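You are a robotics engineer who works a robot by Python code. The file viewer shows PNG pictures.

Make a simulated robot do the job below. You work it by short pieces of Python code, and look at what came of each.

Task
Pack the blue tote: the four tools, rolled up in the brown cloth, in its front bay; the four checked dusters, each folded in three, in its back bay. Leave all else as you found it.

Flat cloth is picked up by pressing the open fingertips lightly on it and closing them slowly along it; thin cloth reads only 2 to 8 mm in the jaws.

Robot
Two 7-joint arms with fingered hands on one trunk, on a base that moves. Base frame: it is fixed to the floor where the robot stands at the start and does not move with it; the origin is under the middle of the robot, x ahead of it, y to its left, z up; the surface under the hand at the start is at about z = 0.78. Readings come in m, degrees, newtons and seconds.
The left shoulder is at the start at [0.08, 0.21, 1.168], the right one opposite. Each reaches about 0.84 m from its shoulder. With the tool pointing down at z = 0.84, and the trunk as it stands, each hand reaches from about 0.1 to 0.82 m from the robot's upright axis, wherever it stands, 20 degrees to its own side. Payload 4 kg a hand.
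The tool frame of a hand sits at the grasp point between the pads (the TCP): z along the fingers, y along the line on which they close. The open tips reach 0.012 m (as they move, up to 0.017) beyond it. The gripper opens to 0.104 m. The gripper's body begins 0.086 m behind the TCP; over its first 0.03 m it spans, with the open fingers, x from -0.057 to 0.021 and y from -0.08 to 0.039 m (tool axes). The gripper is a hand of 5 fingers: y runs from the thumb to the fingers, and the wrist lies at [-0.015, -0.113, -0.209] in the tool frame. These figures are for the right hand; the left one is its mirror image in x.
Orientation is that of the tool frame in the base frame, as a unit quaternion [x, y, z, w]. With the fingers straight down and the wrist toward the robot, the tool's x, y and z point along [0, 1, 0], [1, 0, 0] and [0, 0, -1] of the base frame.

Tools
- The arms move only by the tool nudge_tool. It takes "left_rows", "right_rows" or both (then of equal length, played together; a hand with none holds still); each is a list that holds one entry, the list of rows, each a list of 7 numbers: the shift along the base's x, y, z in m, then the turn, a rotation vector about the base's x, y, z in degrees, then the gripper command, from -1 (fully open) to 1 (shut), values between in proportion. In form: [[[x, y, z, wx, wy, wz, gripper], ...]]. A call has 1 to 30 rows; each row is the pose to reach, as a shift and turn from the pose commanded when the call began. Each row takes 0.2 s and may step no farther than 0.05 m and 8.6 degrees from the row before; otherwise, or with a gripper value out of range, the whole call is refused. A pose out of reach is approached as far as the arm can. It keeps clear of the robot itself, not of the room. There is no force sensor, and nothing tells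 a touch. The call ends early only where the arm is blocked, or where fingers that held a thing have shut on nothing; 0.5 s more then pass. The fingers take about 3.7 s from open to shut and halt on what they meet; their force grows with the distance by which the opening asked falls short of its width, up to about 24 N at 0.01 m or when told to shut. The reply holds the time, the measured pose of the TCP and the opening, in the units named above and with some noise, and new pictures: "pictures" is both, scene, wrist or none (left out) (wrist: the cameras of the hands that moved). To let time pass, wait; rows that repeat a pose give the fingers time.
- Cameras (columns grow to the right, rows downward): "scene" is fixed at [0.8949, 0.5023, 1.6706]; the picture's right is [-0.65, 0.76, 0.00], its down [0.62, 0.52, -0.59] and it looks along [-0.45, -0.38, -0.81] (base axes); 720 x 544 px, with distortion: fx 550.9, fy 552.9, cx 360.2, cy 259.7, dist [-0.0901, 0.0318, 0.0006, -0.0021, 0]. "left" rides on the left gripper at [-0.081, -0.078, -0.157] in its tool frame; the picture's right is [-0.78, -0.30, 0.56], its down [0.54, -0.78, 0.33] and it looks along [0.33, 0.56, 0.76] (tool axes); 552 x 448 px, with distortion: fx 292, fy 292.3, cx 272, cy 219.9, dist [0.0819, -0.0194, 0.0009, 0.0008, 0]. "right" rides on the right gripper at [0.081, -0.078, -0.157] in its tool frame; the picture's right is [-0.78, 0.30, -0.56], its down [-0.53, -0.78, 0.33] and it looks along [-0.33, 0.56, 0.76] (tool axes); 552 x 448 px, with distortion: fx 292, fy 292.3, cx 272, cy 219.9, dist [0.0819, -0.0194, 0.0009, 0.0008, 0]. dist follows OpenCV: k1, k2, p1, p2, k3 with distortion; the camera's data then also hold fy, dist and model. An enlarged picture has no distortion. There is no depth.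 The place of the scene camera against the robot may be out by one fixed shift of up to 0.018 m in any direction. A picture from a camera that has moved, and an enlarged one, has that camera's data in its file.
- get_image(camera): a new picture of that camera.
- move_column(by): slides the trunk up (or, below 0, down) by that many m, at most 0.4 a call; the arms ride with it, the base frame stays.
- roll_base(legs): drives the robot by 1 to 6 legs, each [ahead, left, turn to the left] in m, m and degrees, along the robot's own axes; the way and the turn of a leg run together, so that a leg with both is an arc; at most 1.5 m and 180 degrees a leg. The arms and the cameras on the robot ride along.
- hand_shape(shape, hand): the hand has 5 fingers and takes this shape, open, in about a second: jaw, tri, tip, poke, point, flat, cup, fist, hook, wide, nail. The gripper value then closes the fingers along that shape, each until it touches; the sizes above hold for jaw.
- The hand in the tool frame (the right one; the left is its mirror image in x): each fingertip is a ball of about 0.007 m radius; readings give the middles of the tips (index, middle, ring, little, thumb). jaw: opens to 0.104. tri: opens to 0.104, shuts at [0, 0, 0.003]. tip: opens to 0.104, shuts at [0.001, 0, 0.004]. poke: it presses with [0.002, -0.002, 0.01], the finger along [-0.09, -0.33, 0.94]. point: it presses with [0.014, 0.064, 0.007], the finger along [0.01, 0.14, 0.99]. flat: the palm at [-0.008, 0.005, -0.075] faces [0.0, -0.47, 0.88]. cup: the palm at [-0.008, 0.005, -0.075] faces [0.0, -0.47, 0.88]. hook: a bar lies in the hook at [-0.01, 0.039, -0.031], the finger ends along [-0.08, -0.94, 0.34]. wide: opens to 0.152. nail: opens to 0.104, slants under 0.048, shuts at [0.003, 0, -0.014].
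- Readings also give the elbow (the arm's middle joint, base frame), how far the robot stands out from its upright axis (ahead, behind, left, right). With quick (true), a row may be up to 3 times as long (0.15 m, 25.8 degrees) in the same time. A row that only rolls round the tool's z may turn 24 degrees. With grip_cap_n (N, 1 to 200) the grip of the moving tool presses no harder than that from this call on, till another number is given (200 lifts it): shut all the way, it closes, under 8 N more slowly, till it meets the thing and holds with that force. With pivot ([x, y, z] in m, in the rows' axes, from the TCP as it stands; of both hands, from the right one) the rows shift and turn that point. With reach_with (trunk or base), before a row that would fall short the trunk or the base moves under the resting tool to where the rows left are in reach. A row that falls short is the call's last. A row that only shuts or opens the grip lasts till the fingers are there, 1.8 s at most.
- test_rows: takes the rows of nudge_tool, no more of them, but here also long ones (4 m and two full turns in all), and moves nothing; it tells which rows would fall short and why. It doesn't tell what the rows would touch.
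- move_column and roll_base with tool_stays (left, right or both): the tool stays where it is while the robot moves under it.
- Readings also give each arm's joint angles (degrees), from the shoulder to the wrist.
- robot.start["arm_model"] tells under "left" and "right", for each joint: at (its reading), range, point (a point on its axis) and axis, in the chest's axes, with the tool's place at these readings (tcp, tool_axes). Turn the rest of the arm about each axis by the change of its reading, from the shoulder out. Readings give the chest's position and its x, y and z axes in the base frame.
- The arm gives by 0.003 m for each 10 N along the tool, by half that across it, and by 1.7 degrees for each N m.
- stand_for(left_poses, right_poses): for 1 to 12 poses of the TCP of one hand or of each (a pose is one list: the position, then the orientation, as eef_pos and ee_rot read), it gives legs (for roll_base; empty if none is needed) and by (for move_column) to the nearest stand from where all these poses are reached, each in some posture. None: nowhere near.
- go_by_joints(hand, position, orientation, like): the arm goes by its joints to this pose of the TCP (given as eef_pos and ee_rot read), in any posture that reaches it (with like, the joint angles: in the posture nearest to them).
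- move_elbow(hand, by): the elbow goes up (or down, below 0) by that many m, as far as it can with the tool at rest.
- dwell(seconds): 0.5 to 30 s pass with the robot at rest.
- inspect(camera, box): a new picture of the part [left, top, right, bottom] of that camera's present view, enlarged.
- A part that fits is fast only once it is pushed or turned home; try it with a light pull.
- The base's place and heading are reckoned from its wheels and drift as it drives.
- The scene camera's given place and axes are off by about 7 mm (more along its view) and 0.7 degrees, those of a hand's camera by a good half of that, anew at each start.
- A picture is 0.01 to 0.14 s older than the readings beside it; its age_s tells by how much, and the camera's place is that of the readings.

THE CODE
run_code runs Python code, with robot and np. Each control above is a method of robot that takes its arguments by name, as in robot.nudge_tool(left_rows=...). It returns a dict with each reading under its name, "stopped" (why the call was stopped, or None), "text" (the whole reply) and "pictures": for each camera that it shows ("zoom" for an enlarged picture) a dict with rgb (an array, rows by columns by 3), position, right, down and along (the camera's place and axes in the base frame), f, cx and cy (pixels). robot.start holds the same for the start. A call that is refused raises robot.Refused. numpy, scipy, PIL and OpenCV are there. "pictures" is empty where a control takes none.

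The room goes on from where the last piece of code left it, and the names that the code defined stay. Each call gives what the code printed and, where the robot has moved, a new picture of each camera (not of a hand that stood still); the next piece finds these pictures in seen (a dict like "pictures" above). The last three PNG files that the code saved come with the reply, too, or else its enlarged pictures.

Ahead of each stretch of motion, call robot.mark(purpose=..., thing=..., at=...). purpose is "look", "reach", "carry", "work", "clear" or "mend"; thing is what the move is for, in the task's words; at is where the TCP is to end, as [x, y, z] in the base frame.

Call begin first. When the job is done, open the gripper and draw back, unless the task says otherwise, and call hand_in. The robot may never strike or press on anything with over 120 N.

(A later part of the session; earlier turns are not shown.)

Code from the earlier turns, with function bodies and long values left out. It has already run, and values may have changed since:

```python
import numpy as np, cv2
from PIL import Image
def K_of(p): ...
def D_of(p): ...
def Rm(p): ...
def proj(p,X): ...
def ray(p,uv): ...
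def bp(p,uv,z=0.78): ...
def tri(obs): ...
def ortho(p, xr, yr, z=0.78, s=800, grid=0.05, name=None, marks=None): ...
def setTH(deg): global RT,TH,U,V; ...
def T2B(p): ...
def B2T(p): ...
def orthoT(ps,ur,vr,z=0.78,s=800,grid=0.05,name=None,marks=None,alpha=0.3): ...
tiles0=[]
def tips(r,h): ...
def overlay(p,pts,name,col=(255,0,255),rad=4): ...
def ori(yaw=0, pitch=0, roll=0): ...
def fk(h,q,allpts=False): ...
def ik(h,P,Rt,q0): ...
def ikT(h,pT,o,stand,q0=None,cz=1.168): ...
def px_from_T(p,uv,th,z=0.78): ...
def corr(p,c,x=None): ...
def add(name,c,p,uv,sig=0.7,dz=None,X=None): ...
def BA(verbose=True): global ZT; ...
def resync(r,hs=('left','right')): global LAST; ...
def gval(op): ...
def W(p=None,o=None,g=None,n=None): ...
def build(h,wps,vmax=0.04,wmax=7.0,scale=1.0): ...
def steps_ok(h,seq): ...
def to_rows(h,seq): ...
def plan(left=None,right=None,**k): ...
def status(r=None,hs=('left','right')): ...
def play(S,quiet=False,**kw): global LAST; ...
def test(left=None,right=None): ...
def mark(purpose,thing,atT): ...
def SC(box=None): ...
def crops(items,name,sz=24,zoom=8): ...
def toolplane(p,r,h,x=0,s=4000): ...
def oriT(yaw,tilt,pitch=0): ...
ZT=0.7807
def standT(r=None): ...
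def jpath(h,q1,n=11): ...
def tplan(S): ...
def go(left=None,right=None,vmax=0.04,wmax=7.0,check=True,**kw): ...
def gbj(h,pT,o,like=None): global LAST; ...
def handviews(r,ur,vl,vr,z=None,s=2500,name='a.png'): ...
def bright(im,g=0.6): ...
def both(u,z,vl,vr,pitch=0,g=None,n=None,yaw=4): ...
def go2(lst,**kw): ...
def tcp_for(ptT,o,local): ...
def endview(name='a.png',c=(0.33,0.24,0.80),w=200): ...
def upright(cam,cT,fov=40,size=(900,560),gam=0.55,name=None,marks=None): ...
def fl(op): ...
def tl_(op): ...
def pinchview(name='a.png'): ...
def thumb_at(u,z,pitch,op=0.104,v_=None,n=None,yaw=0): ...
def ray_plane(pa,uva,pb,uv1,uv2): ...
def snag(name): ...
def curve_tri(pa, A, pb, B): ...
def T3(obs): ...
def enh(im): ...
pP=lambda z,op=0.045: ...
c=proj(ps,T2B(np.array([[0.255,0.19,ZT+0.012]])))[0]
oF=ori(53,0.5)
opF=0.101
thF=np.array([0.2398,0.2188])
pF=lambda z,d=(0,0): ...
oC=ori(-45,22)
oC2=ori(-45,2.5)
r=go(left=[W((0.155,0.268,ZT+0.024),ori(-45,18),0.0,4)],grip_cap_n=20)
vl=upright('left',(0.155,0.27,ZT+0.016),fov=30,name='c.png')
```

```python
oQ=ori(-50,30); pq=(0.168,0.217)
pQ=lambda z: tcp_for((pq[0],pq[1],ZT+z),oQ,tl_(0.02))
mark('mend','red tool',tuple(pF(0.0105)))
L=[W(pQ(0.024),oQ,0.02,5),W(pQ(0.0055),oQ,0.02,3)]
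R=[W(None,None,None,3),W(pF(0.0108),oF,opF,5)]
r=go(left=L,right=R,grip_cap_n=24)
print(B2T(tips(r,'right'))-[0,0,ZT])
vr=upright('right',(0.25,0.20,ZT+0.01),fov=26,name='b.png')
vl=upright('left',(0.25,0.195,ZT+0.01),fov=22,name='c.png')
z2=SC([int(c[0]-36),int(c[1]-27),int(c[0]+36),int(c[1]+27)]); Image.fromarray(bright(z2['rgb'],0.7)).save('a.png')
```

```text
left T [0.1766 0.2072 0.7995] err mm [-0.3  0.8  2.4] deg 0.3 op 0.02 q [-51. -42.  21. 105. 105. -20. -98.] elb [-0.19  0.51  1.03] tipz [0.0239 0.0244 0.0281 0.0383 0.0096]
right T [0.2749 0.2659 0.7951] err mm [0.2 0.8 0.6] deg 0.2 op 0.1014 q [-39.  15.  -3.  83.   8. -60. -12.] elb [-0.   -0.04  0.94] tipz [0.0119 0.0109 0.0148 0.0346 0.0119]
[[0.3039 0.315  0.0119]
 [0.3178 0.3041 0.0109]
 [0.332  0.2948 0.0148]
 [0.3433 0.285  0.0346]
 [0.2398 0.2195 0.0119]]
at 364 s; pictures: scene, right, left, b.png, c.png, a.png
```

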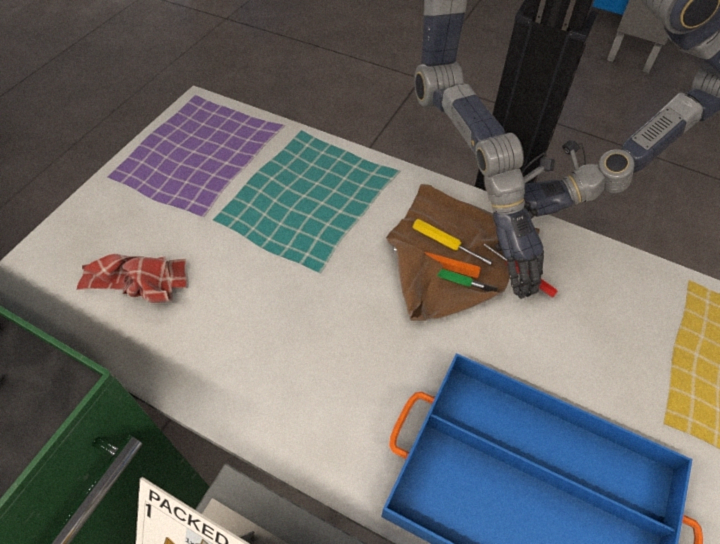

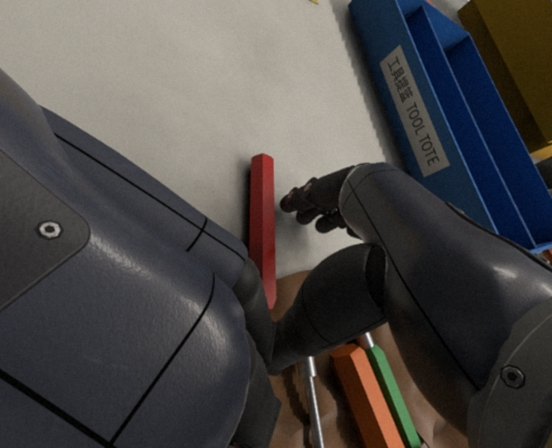

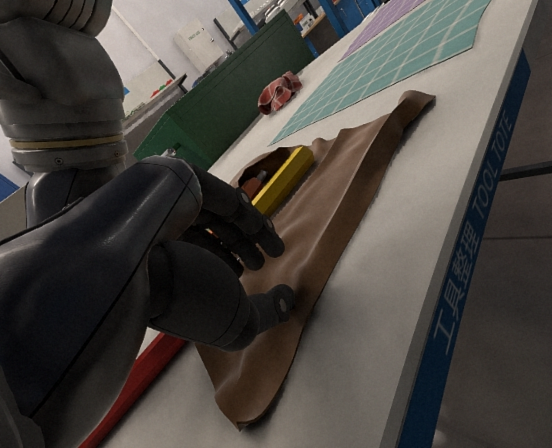

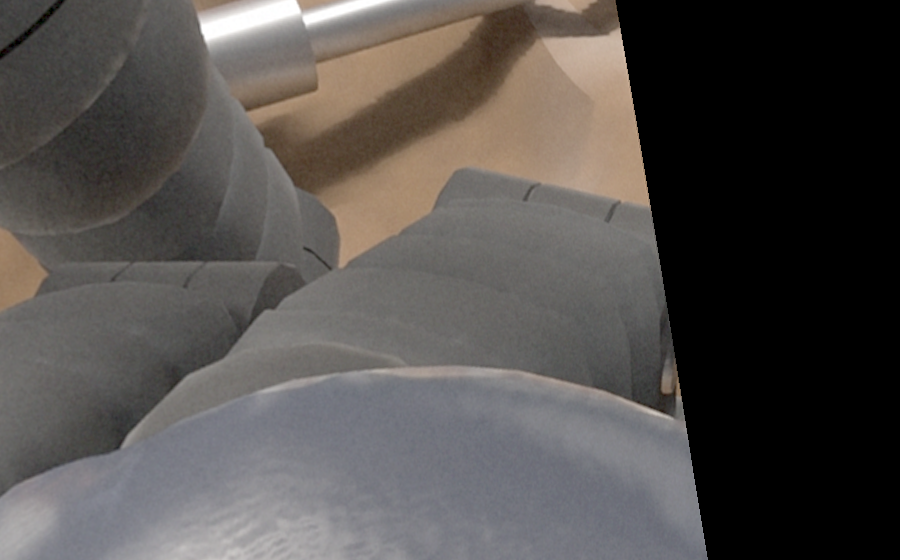

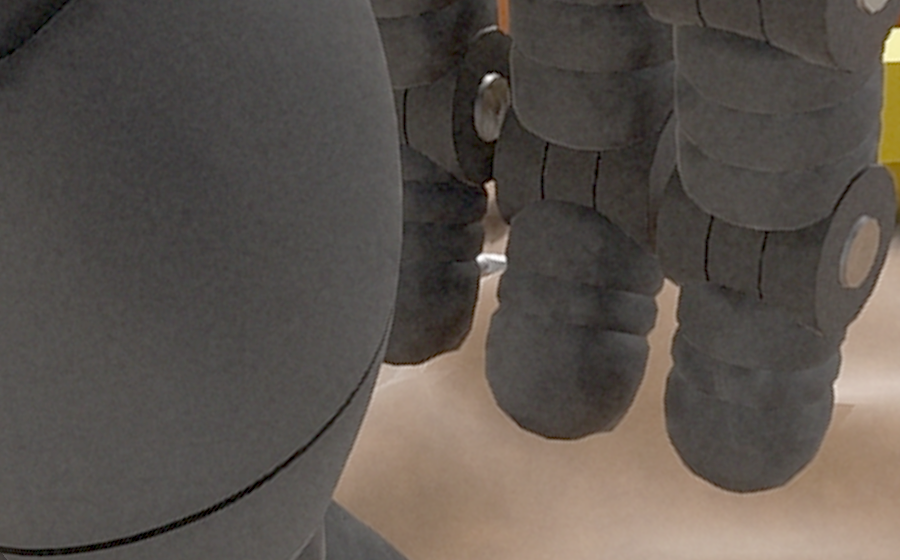

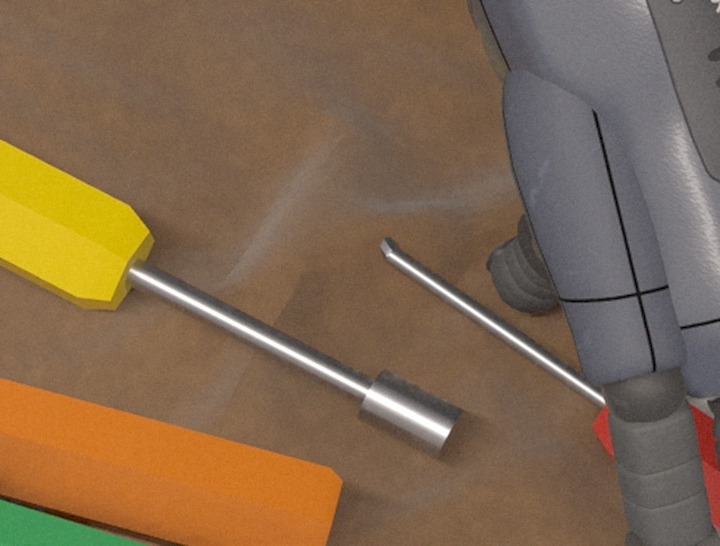

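```python
def fork(d,yaw,z=0.0095,n=4):
    o=ori(yaw,0.5); return W(tcp_for((thF[0]+d[0],thF[1]+d[1],ZT+z),o,tl_(opF)),o,opF,n)
r=go(right=[fork((0.006,-0.005),55,n=2),fork((0.023,-0.011),56,n=5)],grip_cap_n=24)
status(r,['left'])
print(B2T(tips(r,'right'))-[0,0,ZT])
z2=SC([int(c[0]-36),int(c[1]-27),int(c[0]+36),int(c[1]+27)]); Image.fromarray(bright(z2['rgb'],0.7)).save('a.png')
vl=upright('left',(0.265,0.185,ZT+0.01),fov=22,name='c.png')
```

```text
right T [0.2946 0.2564 0.7934] err mm [-0.6  0.5  0.2] deg 0.6 op 0.0958 q [-36.  17.  -2.  80.  12. -61. -20.] elb [ 0.01 -0.03  0.95] tipz [0.0099 0.0089 0.0127 0.0325 0.0095]
left T [0.177  0.2066 0.8005] err mm [0.1 0.2 3.4] deg 0.3 op 0.0192 q [-51. -42.  21. 105. 105. -20. -98.] elb [-0.19  0.51  1.03] tipz [0.0249 0.0254 0.0291 0.0393 0.008 ]
[[0.3215 0.3067 0.0099]
 [0.3359 0.2964 0.0089]
 [0.3505 0.2877 0.0127]
 [0.3623 0.2785 0.0325]
 [0.26   0.2088 0.0095]]
at 366 s; pictures: scene, right, a.png, c.png
```

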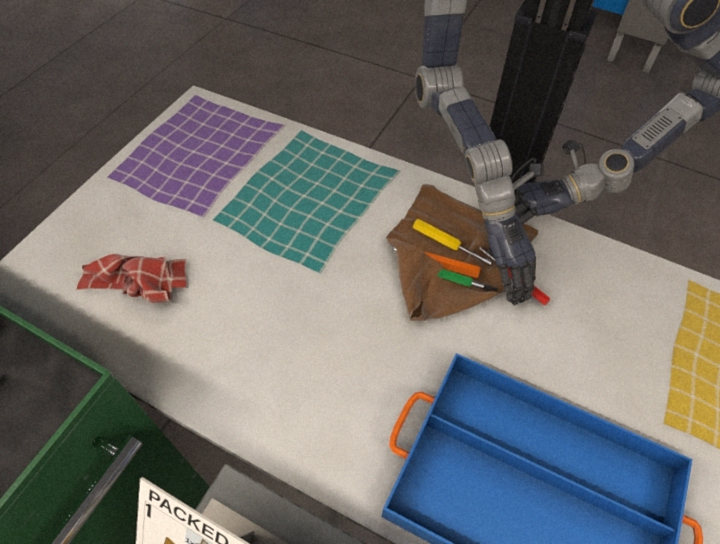

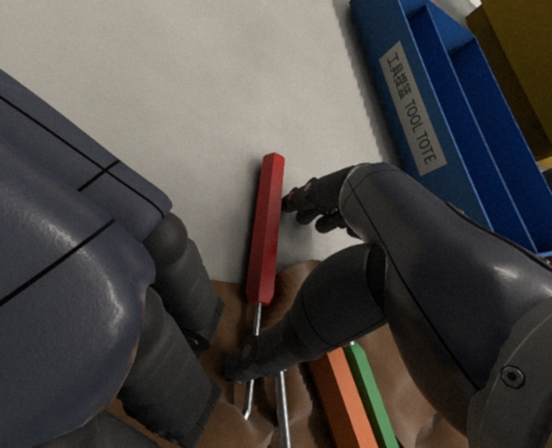

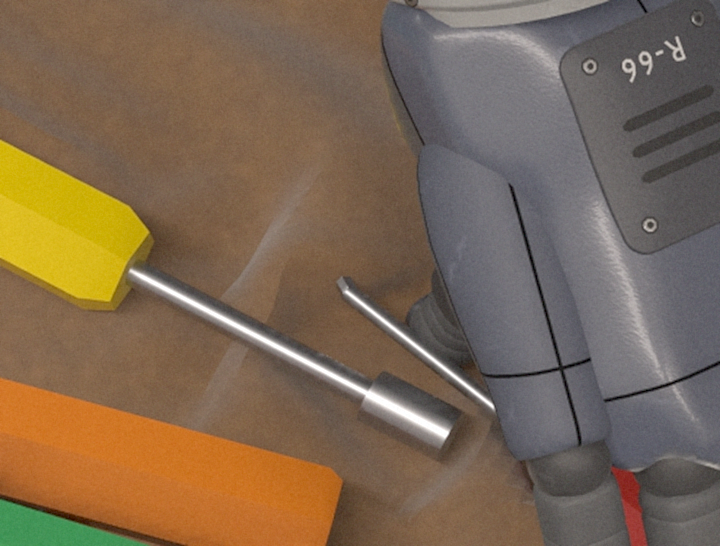

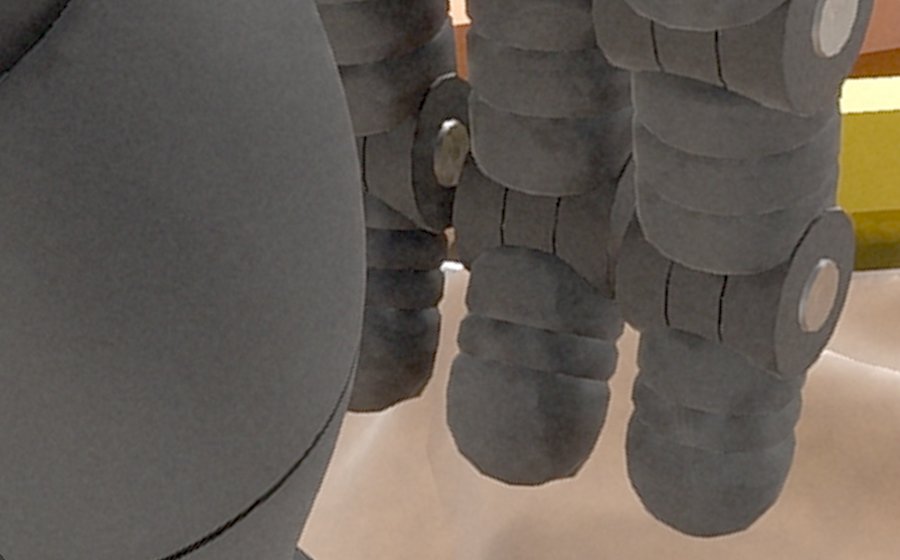

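```python
zr=robot.inspect(camera='right',box=[205,365,295,438])['pictures']['zoom']; Image.fromarray(bright(zr['rgb'],0.6)).save('b.png')
print(B2T(bp(z2,np.array([[345,290],[495,412]]),z=ZT+0.010))[:,:2].round(4))
```

```text
[[0.2586 0.1878]
 [0.2737 0.2257]]
at 366 s; pictures: b.png
```

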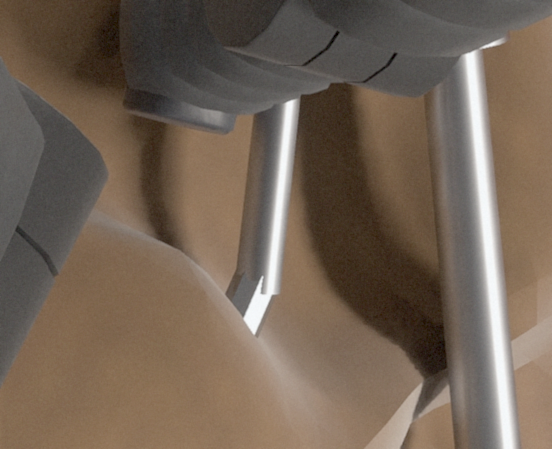

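```python
r=go(right=[fork((0.037,-0.015),58,n=5)],grip_cap_n=24)
status(r,['left'])
print(B2T(tips(r,'right'))-[0,0,ZT], B2T(tips(r,'left'))[4])
z2=SC([int(c[0]-36),int(c[1]-27),int(c[0]+36),int(c[1]+27)]); Image.fromarray(bright(z2['rgb'],0.7)).save('a.png')
zr=robot.inspect(camera='right',box=[195,365,295,446])['pictures']['zoom']; Image.fromarray(bright(zr['rgb'],0.6)).save('b.png')
```

```text
right T [0.3054 0.2539 0.7932] err mm [-2.1  0.9 -0. ] deg 0.8 op 0.094 q [-34.  19.  -2.  78.  15. -62. -24.] elb [ 0.02 -0.03  0.95] tipz [0.0103 0.0088 0.0125 0.0322 0.0107]
left T [0.1776 0.2062 0.8009] err mm [ 0.7 -0.1  3.8] deg 0.4 op 0.0204 q [-51. -42.  21. 105. 105. -20. -98.] elb [-0.19  0.51  1.03] tipz [0.0253 0.0258 0.0296 0.0398 0.0084]
[[0.3314 0.3058 0.0103]
 [0.3454 0.2952 0.0088]
 [0.3602 0.2871 0.0125]
 [0.3724 0.2781 0.0322]
 [0.2729 0.2069 0.0107]] [0.169  0.2163 0.7891]
at 368 s; pictures: scene, right, a.png, b.png
```

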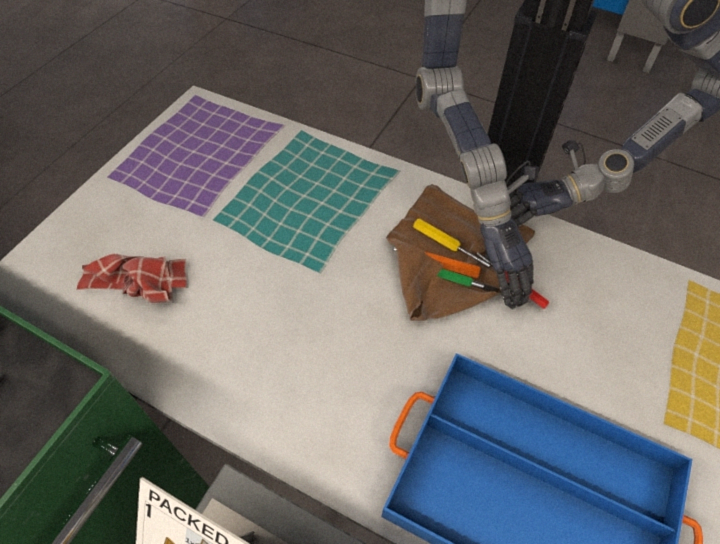

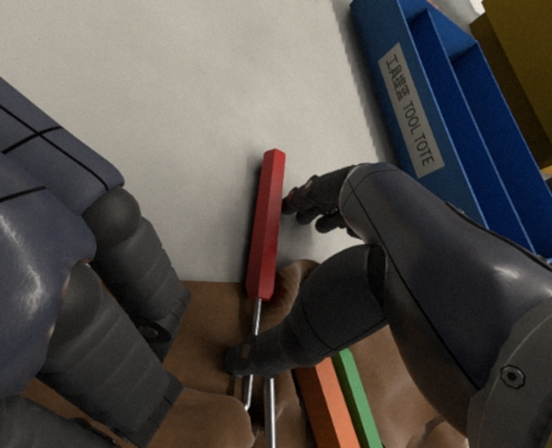

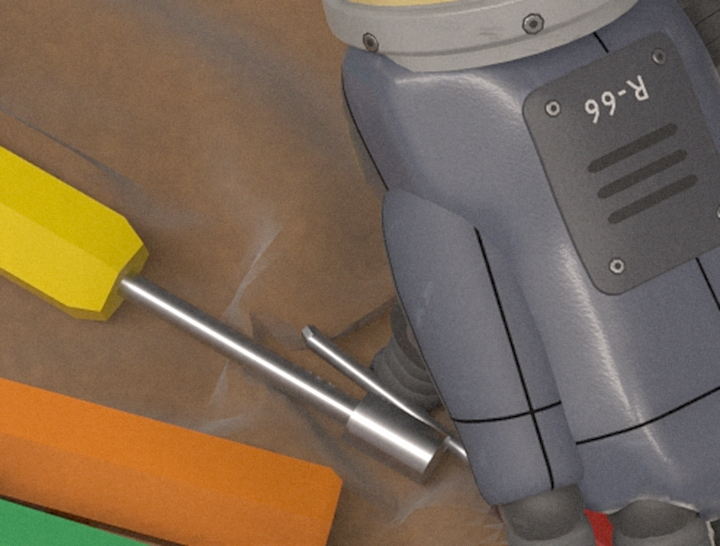

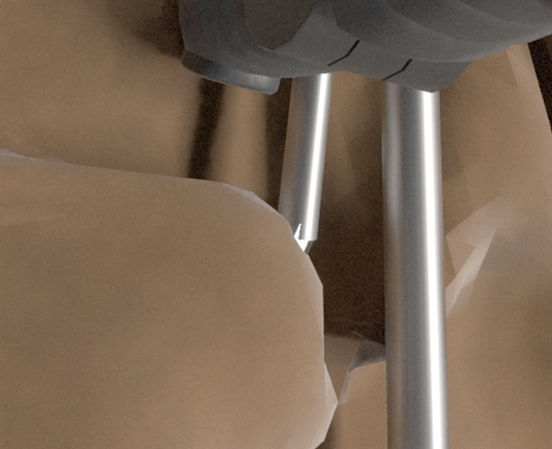

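```python
vl=upright('left',(0.305,0.30,ZT+0.01),fov=35,name='c.png',gam=0.45)
ps=SC(); c2=proj(ps,T2B(np.array([[0.272,0.187,ZT+0.010]])))[0]
z3=SC([int(c2[0]-16),int(c2[1]-12),int(c2[0]+16),int(c2[1]+12)]); Image.fromarray(enh(z3['rgb'])).save('a.png')
zr=robot.inspect(camera='right',box=[150,330,300,448])['pictures']['zoom']; Image.fromarray(bright(zr['rgb'],0.6)).save('b.png')
```

```text
at 373 s; pictures: c.png, a.png, b.png
```

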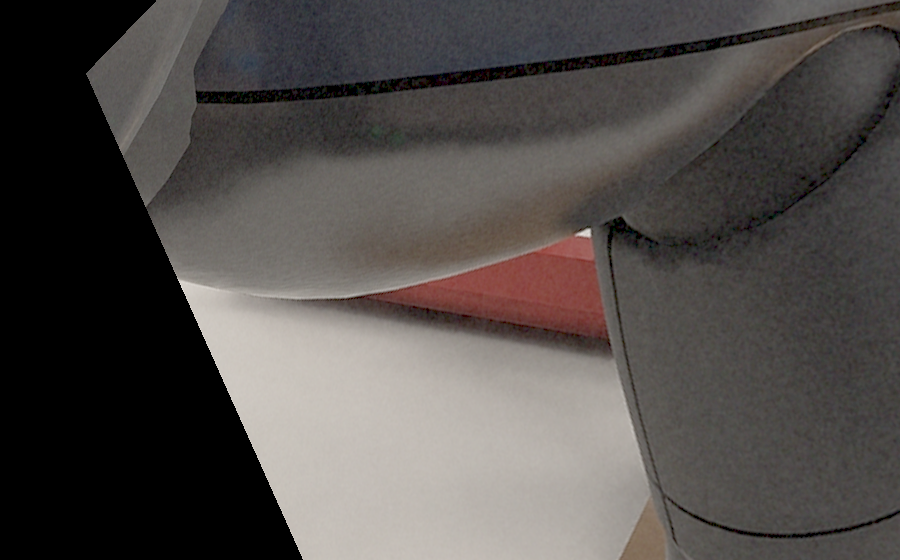

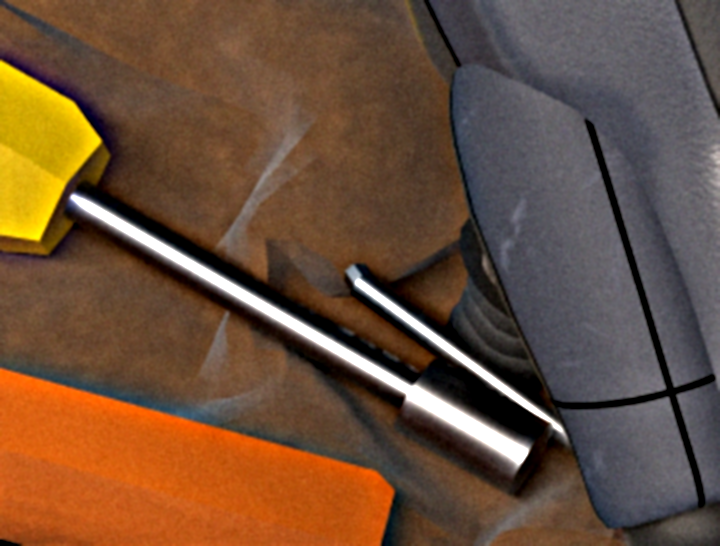

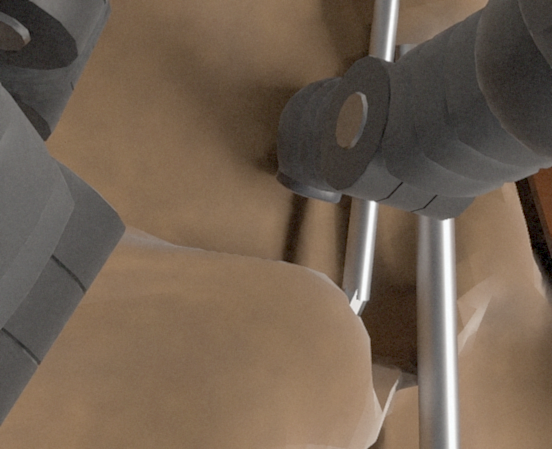

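```python
r=go(right=[fork((0.012,-0.006),56,z=0.0105,n=4),fork((0.006,-0.004),56,z=0.034,n=3)],grip_cap_n=24)
print(B2T(tips(r,'right'))-[0,0,ZT])
z2=SC([int(c[0]-36),int(c[1]-27),int(c[0]+36),int(c[1]+27)]); Image.fromarray(bright(z2['rgb'],0.7)).save('a.png')
handviews(r,(0.2,0.38),None,(0.14,0.38),z=ZT+0.010,name='b.png',s=3000)
zr=robot.inspect(camera='right',box=[195,350,315,448])['pictures']['zoom']; Image.fromarray(bright(zr['rgb'],0.6)).save('c.png')
```

```text
right T [0.2783 0.263  0.8177] err mm [ 0.1  0.2 -0. ] deg 0.3 op 0.0969 q [-37.  16.  -3.  85.  11. -65. -17.] elb [ 0.01 -0.03  0.94] tipz [0.0338 0.0334 0.0372 0.057  0.0341]
[[0.304  0.3131 0.0338]
 [0.319  0.3036 0.0334]
 [0.3337 0.2952 0.0372]
 [0.3456 0.286  0.057 ]
 [0.2467 0.2147 0.0341]]
at 377 s; pictures: scene, right, a.png, b.png, c.png
```

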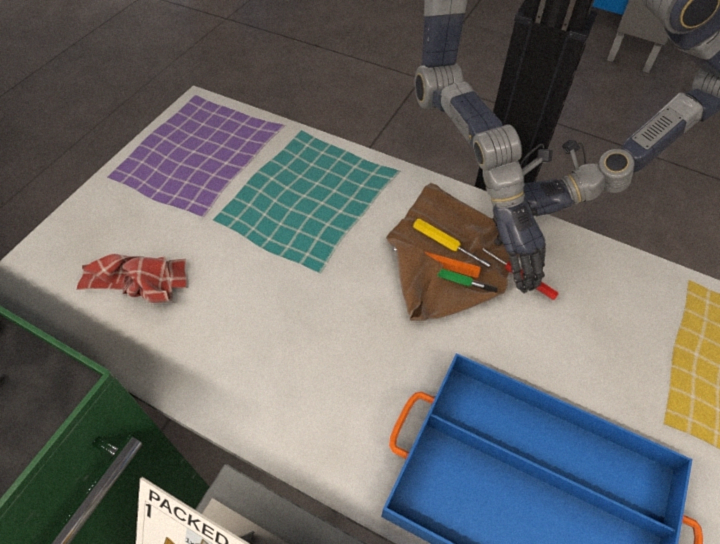

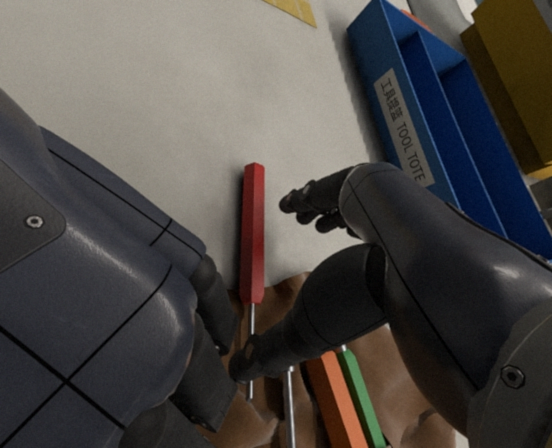

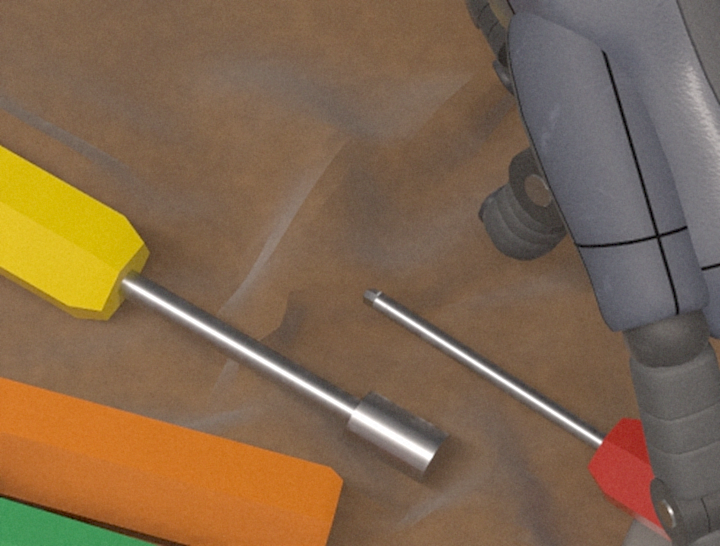

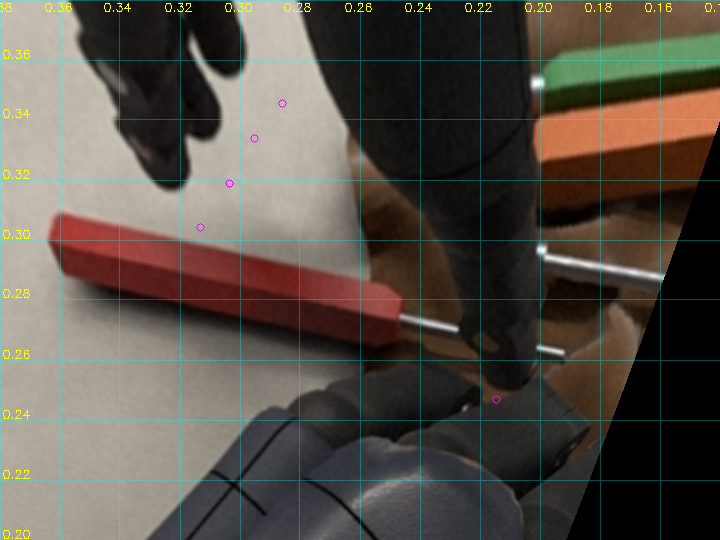

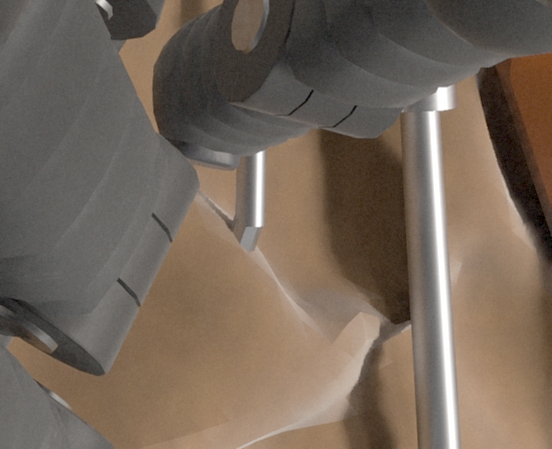

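```python
handviews(r,(0.10,0.30),(0.16,0.36),None,z=ZT+0.003,name='b.png',s=3000)
t=[t for t in tiles0]
im=orthoT(t,(0.275,0.325),(0.45,0.50),z=ZT+0.009,s=12000,grid=None)
Image.fromarray(bright(im,0.8)).save('c.png')
```

```text
at 377 s; pictures: b.png, c.png
```

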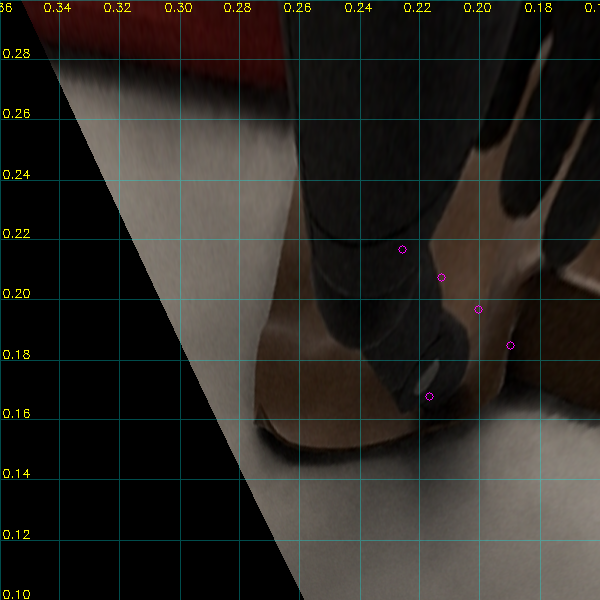

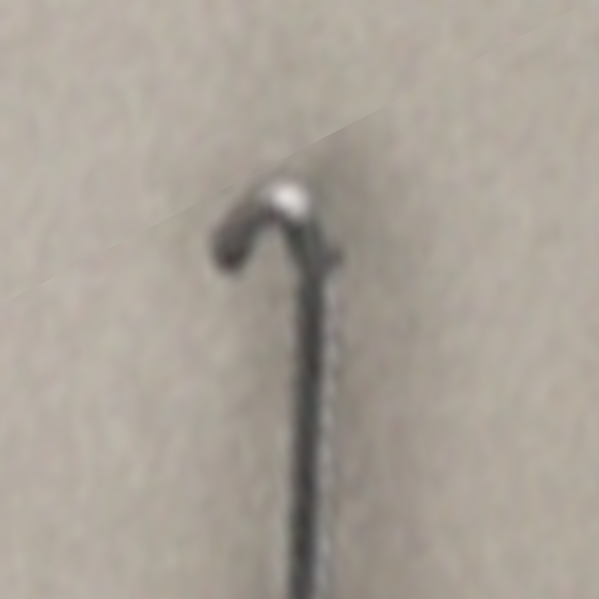

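```python
oP=ori(70,30); pin=(0.226,0.243)
pP=lambda z,op=0.012: tcp_for((pin[0],pin[1],ZT+z),oP,tl_(op))
mark('mend','red tool',(0.294,0.335,0.792))
L=[W(pQ(0.02)+[-0.005,0.015,0],oQ,0.02,2),W((0.165,0.30,ZT+0.045),ori(-45,22),0.03,3),W((0.22,0.38,ZT+0.07),ori(-25,10),0.04,4),W((0.29,0.35,ZT+0.06),ori(-13,1),0.042,4),W((0.294,0.337,ZT+0.045),ori(-13,0.8),0.042,3)]
R=[W(None,None,0.08,3),W((0.262,0.235,ZT+0.05),ori(62,12),0.05,4),W(pP(0.03),oP,0.012,6),W(pP(0.022),oP,0.012,3)]
r=go(left=L,right=R,grip_cap_n=11)
print(B2T(tips(r,'right'))-[0,0,ZT])
handviews(r,(0.18,0.36),(0.2,0.40),(0.16,0.36),z=ZT+0.010,name='b.png',s=2500)
zs=SC([430,205,590,326]); Image.fromarray(bright(zs['rgb'],0.7)).save('a.png')
```

```text
left T [0.2938 0.3369 0.8259] err mm [-0.2 -0.1  0.2] deg 0.2 op 0.0414 q [-61. -15.  58. 110.  17. -64.  -7.] elb [-0.1   0.42  0.95] tipz [0.0411 0.0414 0.0461 0.0573 0.0415]
right T [0.2296 0.2529 0.812 ] err mm [0.  0.1 0.4] deg 0.2 op 0.0107 q [-31.  -5.   1.  90.  61. -42. -71.] elb [-0.09 -0.1   0.94] tipz [0.0344 0.0361 0.0382 0.0485 0.021 ]
[[0.2287 0.267  0.0344]
 [0.2449 0.262  0.0361]
 [0.2602 0.2547 0.0382]
 [0.2708 0.2443 0.0485]
 [0.2259 0.2434 0.021 ]]
at 381 s; pictures: scene, right, left, b.png, a.png
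```

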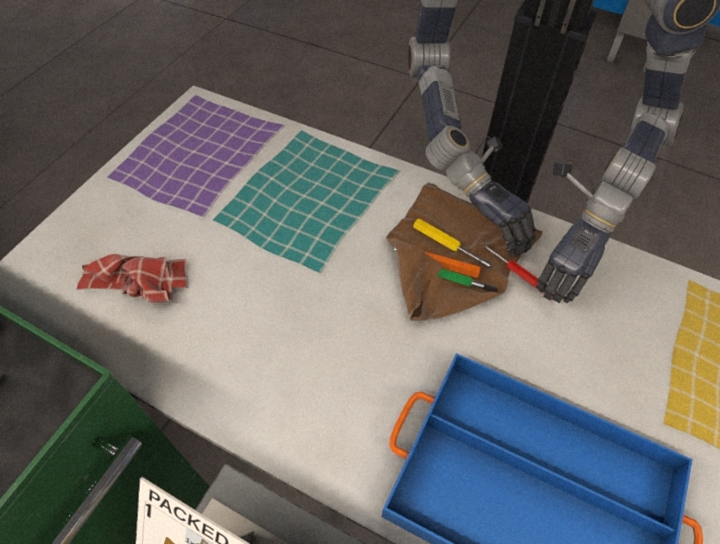

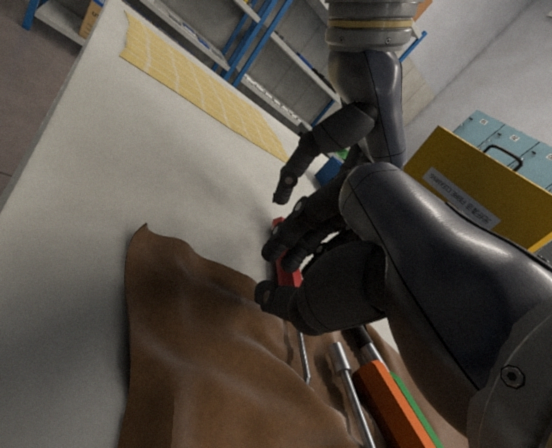

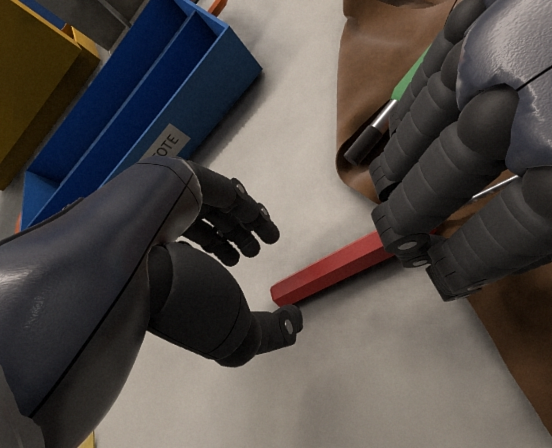

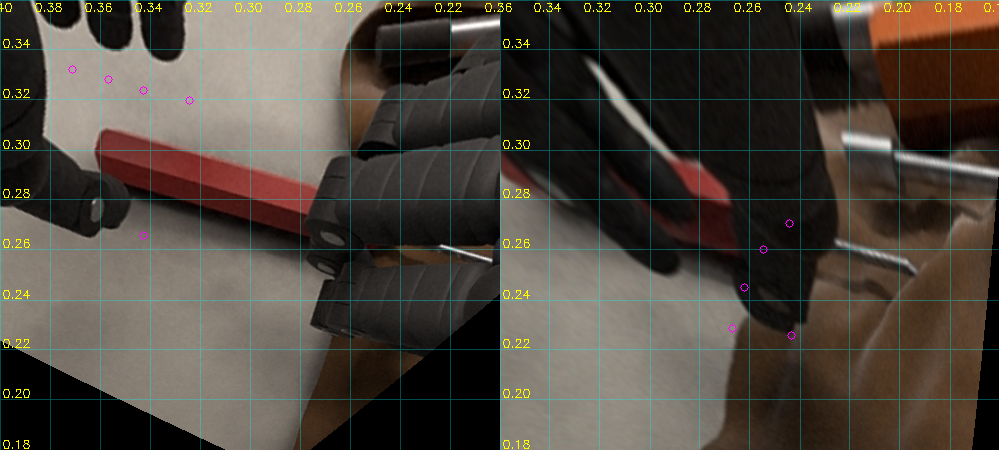

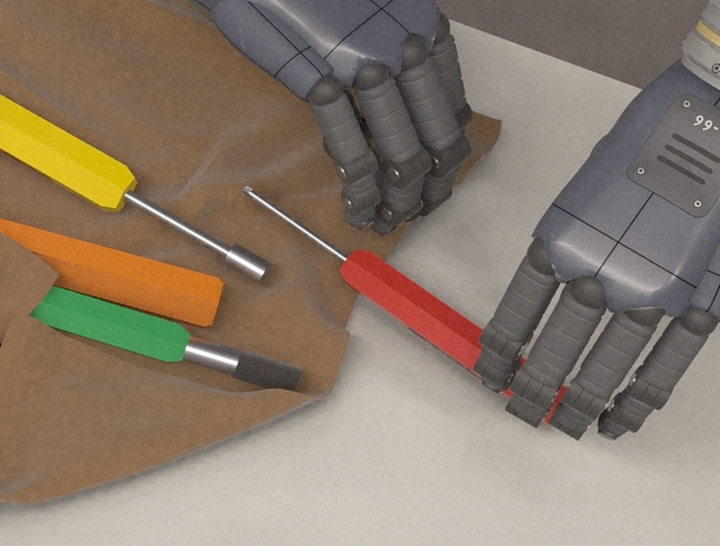

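```python
pin=(0.220,0.243); oG=ori(-16,0.8)
L=[W((0.29,0.33,0.7918),oG,0.036,5),W(None,None,0.0,7)]
R=[W(pP(0.016,0.022),oP,0.022,3),W(pP(0.0065,0.022),oP,0.022,3)]
r=go(left=L,right=R,grip_cap_n=11)
r=go(left=[W((0.287,0.308,0.7925),None,0.0,6)],grip_cap_n=11)
z2=SC([int(c[0]-36),int(c[1]-27),int(c[0]+36),int(c[1]+27)]); Image.fromarray(bright(z2['rgb'],0.7)).save('a.png')
vr=upright('right',(0.25,0.175,ZT+0.012),fov=22,name='b.png')
```

```text
left T [0.2896 0.3304 0.7923] err mm [-0.4  0.4  0.5] deg 0.3 op 0.0207 q [-63. -18.  55. 106.  19. -57.  -7.] elb [-0.11  0.43  0.96] tipz [0.0083 0.0091 0.0114 0.024  0.0099]
right T [0.2257 0.2573 0.8014] err mm [0.6 0.4 2.8] deg 0.4 op 0.0218 q [-31.  -5.  -0.  88.  63. -40. -73.] elb [-0.09 -0.1   0.94] tipz [0.0265 0.0261 0.0305 0.0413 0.009 ]
left T [0.2864 0.3086 0.7928] err mm [-0.6  0.6  0.3] deg 0.2 op 0.0204 q [-62. -17.  51. 106.  15. -57.  -2.] elb [-0.11  0.43  0.96] tipz [0.0093 0.008  0.0124 0.0246 0.0105]
at 387 s; pictures: scene, right, left, a.png, b.png
```

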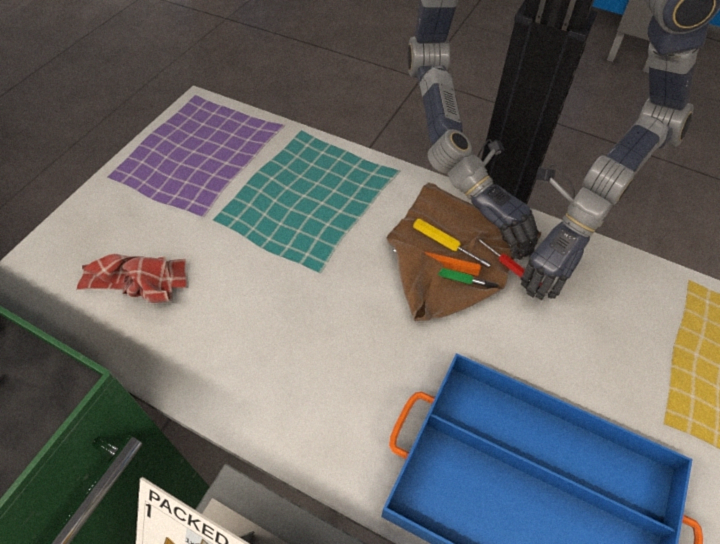

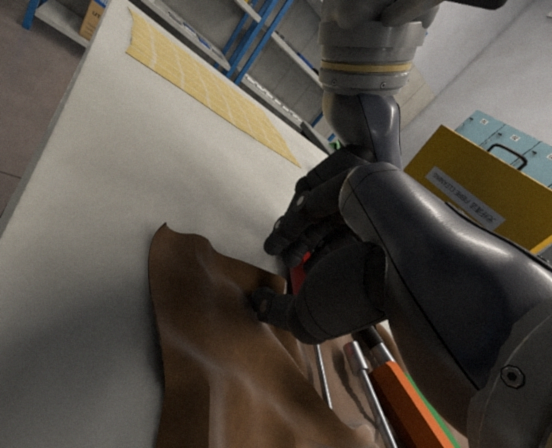

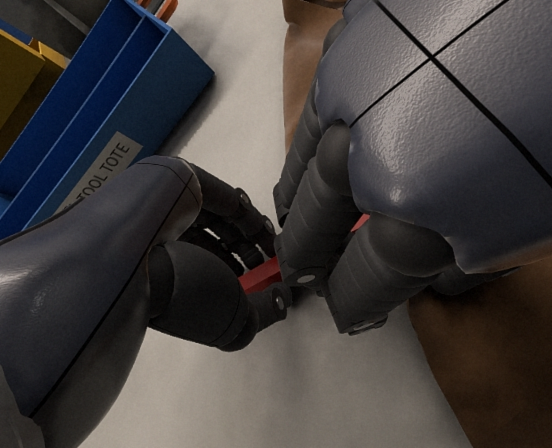

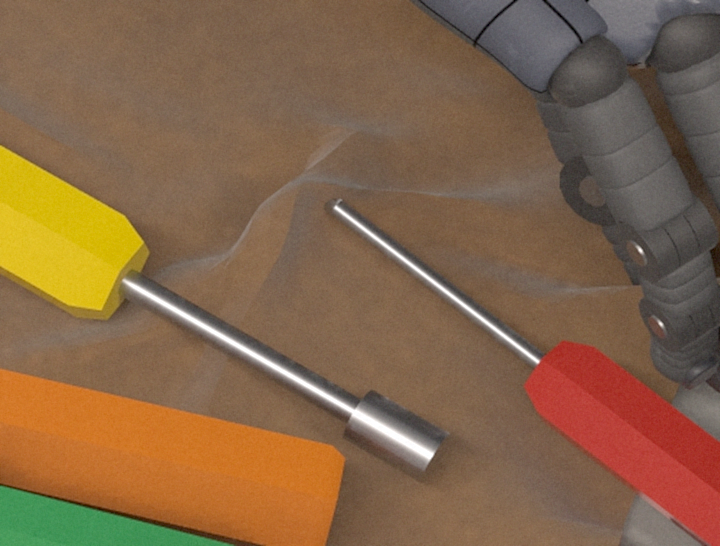

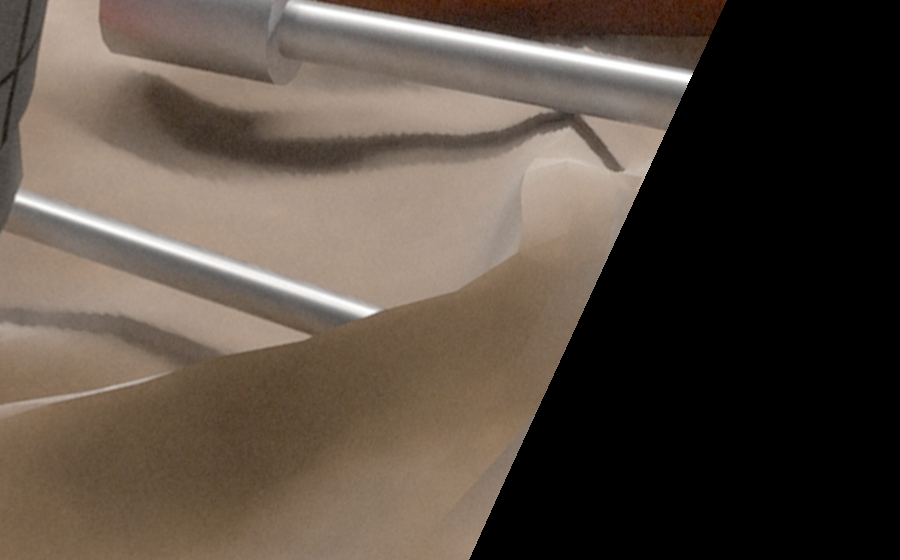

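```python
r=go(left=[W((0.289,0.295,0.7925),None,0.0,5)],grip_cap_n=18)
status(r,['right'])
z2=SC([int(c[0]-36),int(c[1]-27),int(c[0]+36),int(c[1]+27)]); Image.fromarray(bright(z2['rgb'],0.7)).save('a.png')
vr=upright('right',(0.25,0.175,ZT+0.012),fov=22,name='b.png')
```

```text
left T [0.2881 0.2964 0.7936] err mm [-0.9  1.4  1.1] deg 0.2 op 0.0163 q [-63. -16.  49. 106.  12. -58.  -1.] elb [-0.1   0.43  0.95] tipz [0.0093 0.0093 0.0119 0.0253 0.0108]
right T [0.2256 0.2566 0.8025] err mm [ 0.6 -0.3  3.9] deg 0.3 op 0.0218 q [-31.  -5.   0.  89.  62. -40. -73.] elb [-0.09 -0.1   0.94] tipz [0.0275 0.0272 0.0317 0.0425 0.0091]
at 389 s; pictures: scene, left, a.png, b.png
```

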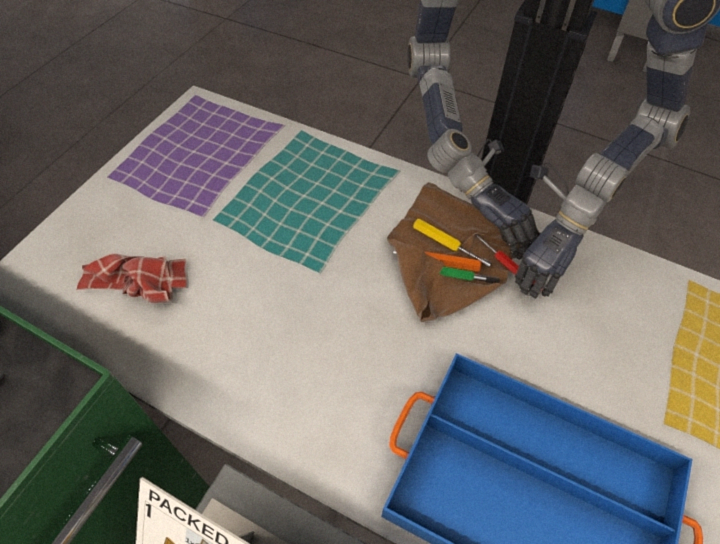

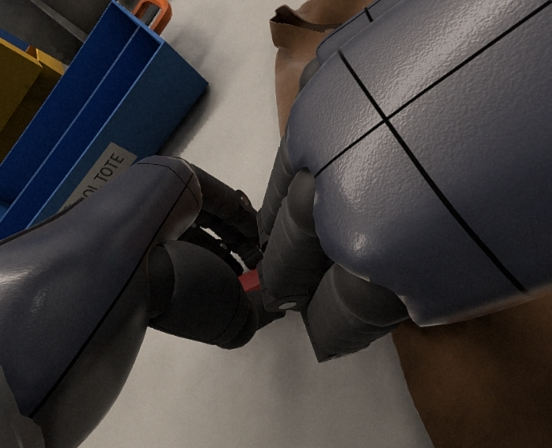

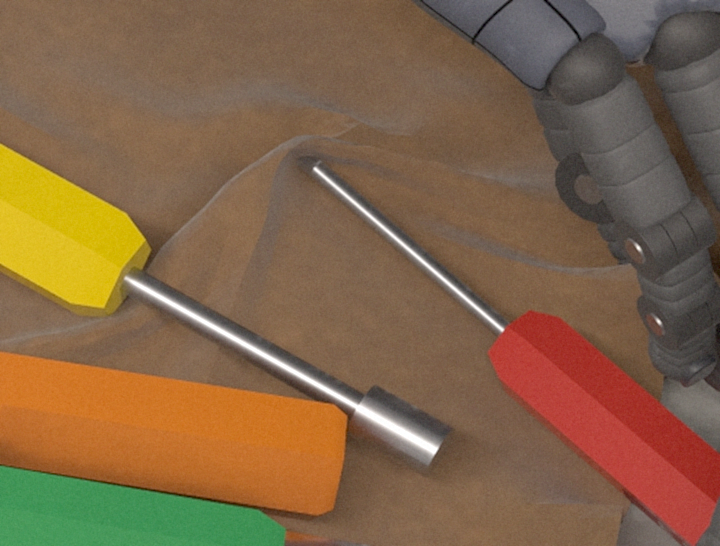

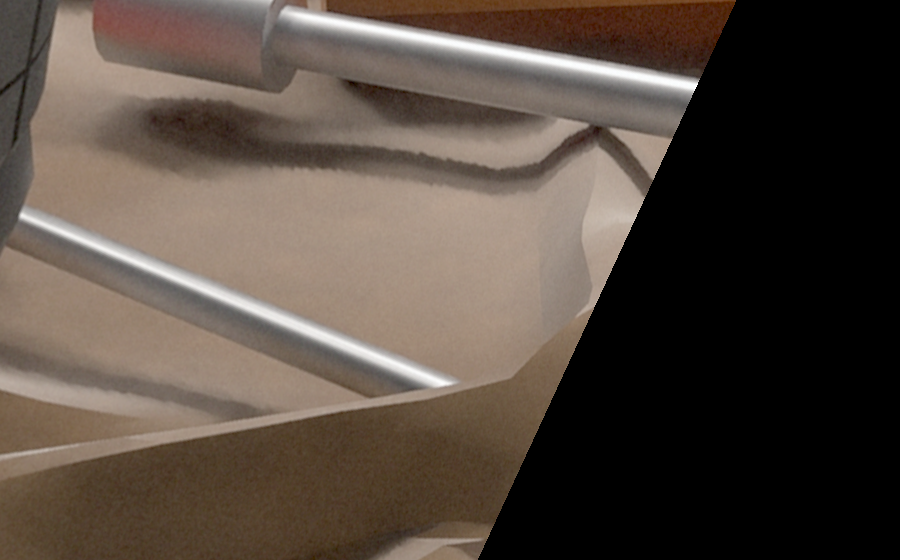

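```python
mark('mend','red tool',(0.255,0.20,ZT+0.05))
r=go(left=[W((0.29,0.326,0.7925),None,0.0,4),W(None,None,0.036,3)],grip_cap_n=11)
L=[W((0.29,0.326,ZT+0.05),None,0.03,3),W((0.275,0.28,ZT+0.06),ori(-18,1),0.02,4),W((0.255,0.215,ZT+0.05),ori(-18,1),0.012,5)]
R=[W(pP(0.035,0.022),oP,0.022,2),W((0.22,0.10,ZT+0.085),ori(50,25),0.03,5),W((0.24,-0.02,ZT+0.09),ori(35,20),0.03,5)]
r=go(left=L,right=R,grip_cap_n=11)
vl=upright('left',(0.25,0.19,ZT+0.008),fov=22,name='c.png')
vr=upright('right',(0.25,0.19,ZT+0.008),fov=14,name='b.png')
z2=SC([int(c[0]-36),int(c[1]-27),int(c[0]+36),int(c[1]+27)]); Image.fromarray(bright(z2['rgb'],0.7)).save('a.png')
```

```text
left T [0.2893 0.3259 0.7929] err mm [-0.7 -0.1  0.4] deg 0.3 op 0.037 q [-61. -17.  54. 106.  18. -58.  -7.] elb [-0.11  0.43  0.96] tipz [0.0085 0.0099 0.0127 0.0245 0.0095]
left T [0.2544 0.2146 0.8308] err mm [-0.6 -0.4  0.1] deg 0.3 op 0.0126 q [-67. -14.  37. 114.  -2. -67.  16.] elb [-0.09  0.42  0.95] tipz [0.0455 0.046  0.0508 0.0625 0.0478]
right T [ 0.24   -0.0207  0.8715] err mm [-0.  -0.7  0.8] deg 0.2 op 0.0274 q [-15. -26.  26. 120.  54. -56. -54.] elb [-0.19 -0.1   0.98] tipz [0.094  0.0942 0.0984 0.1106 0.0808]
at 395 s; pictures: scene, right, left, c.png, b.png, a.png
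```

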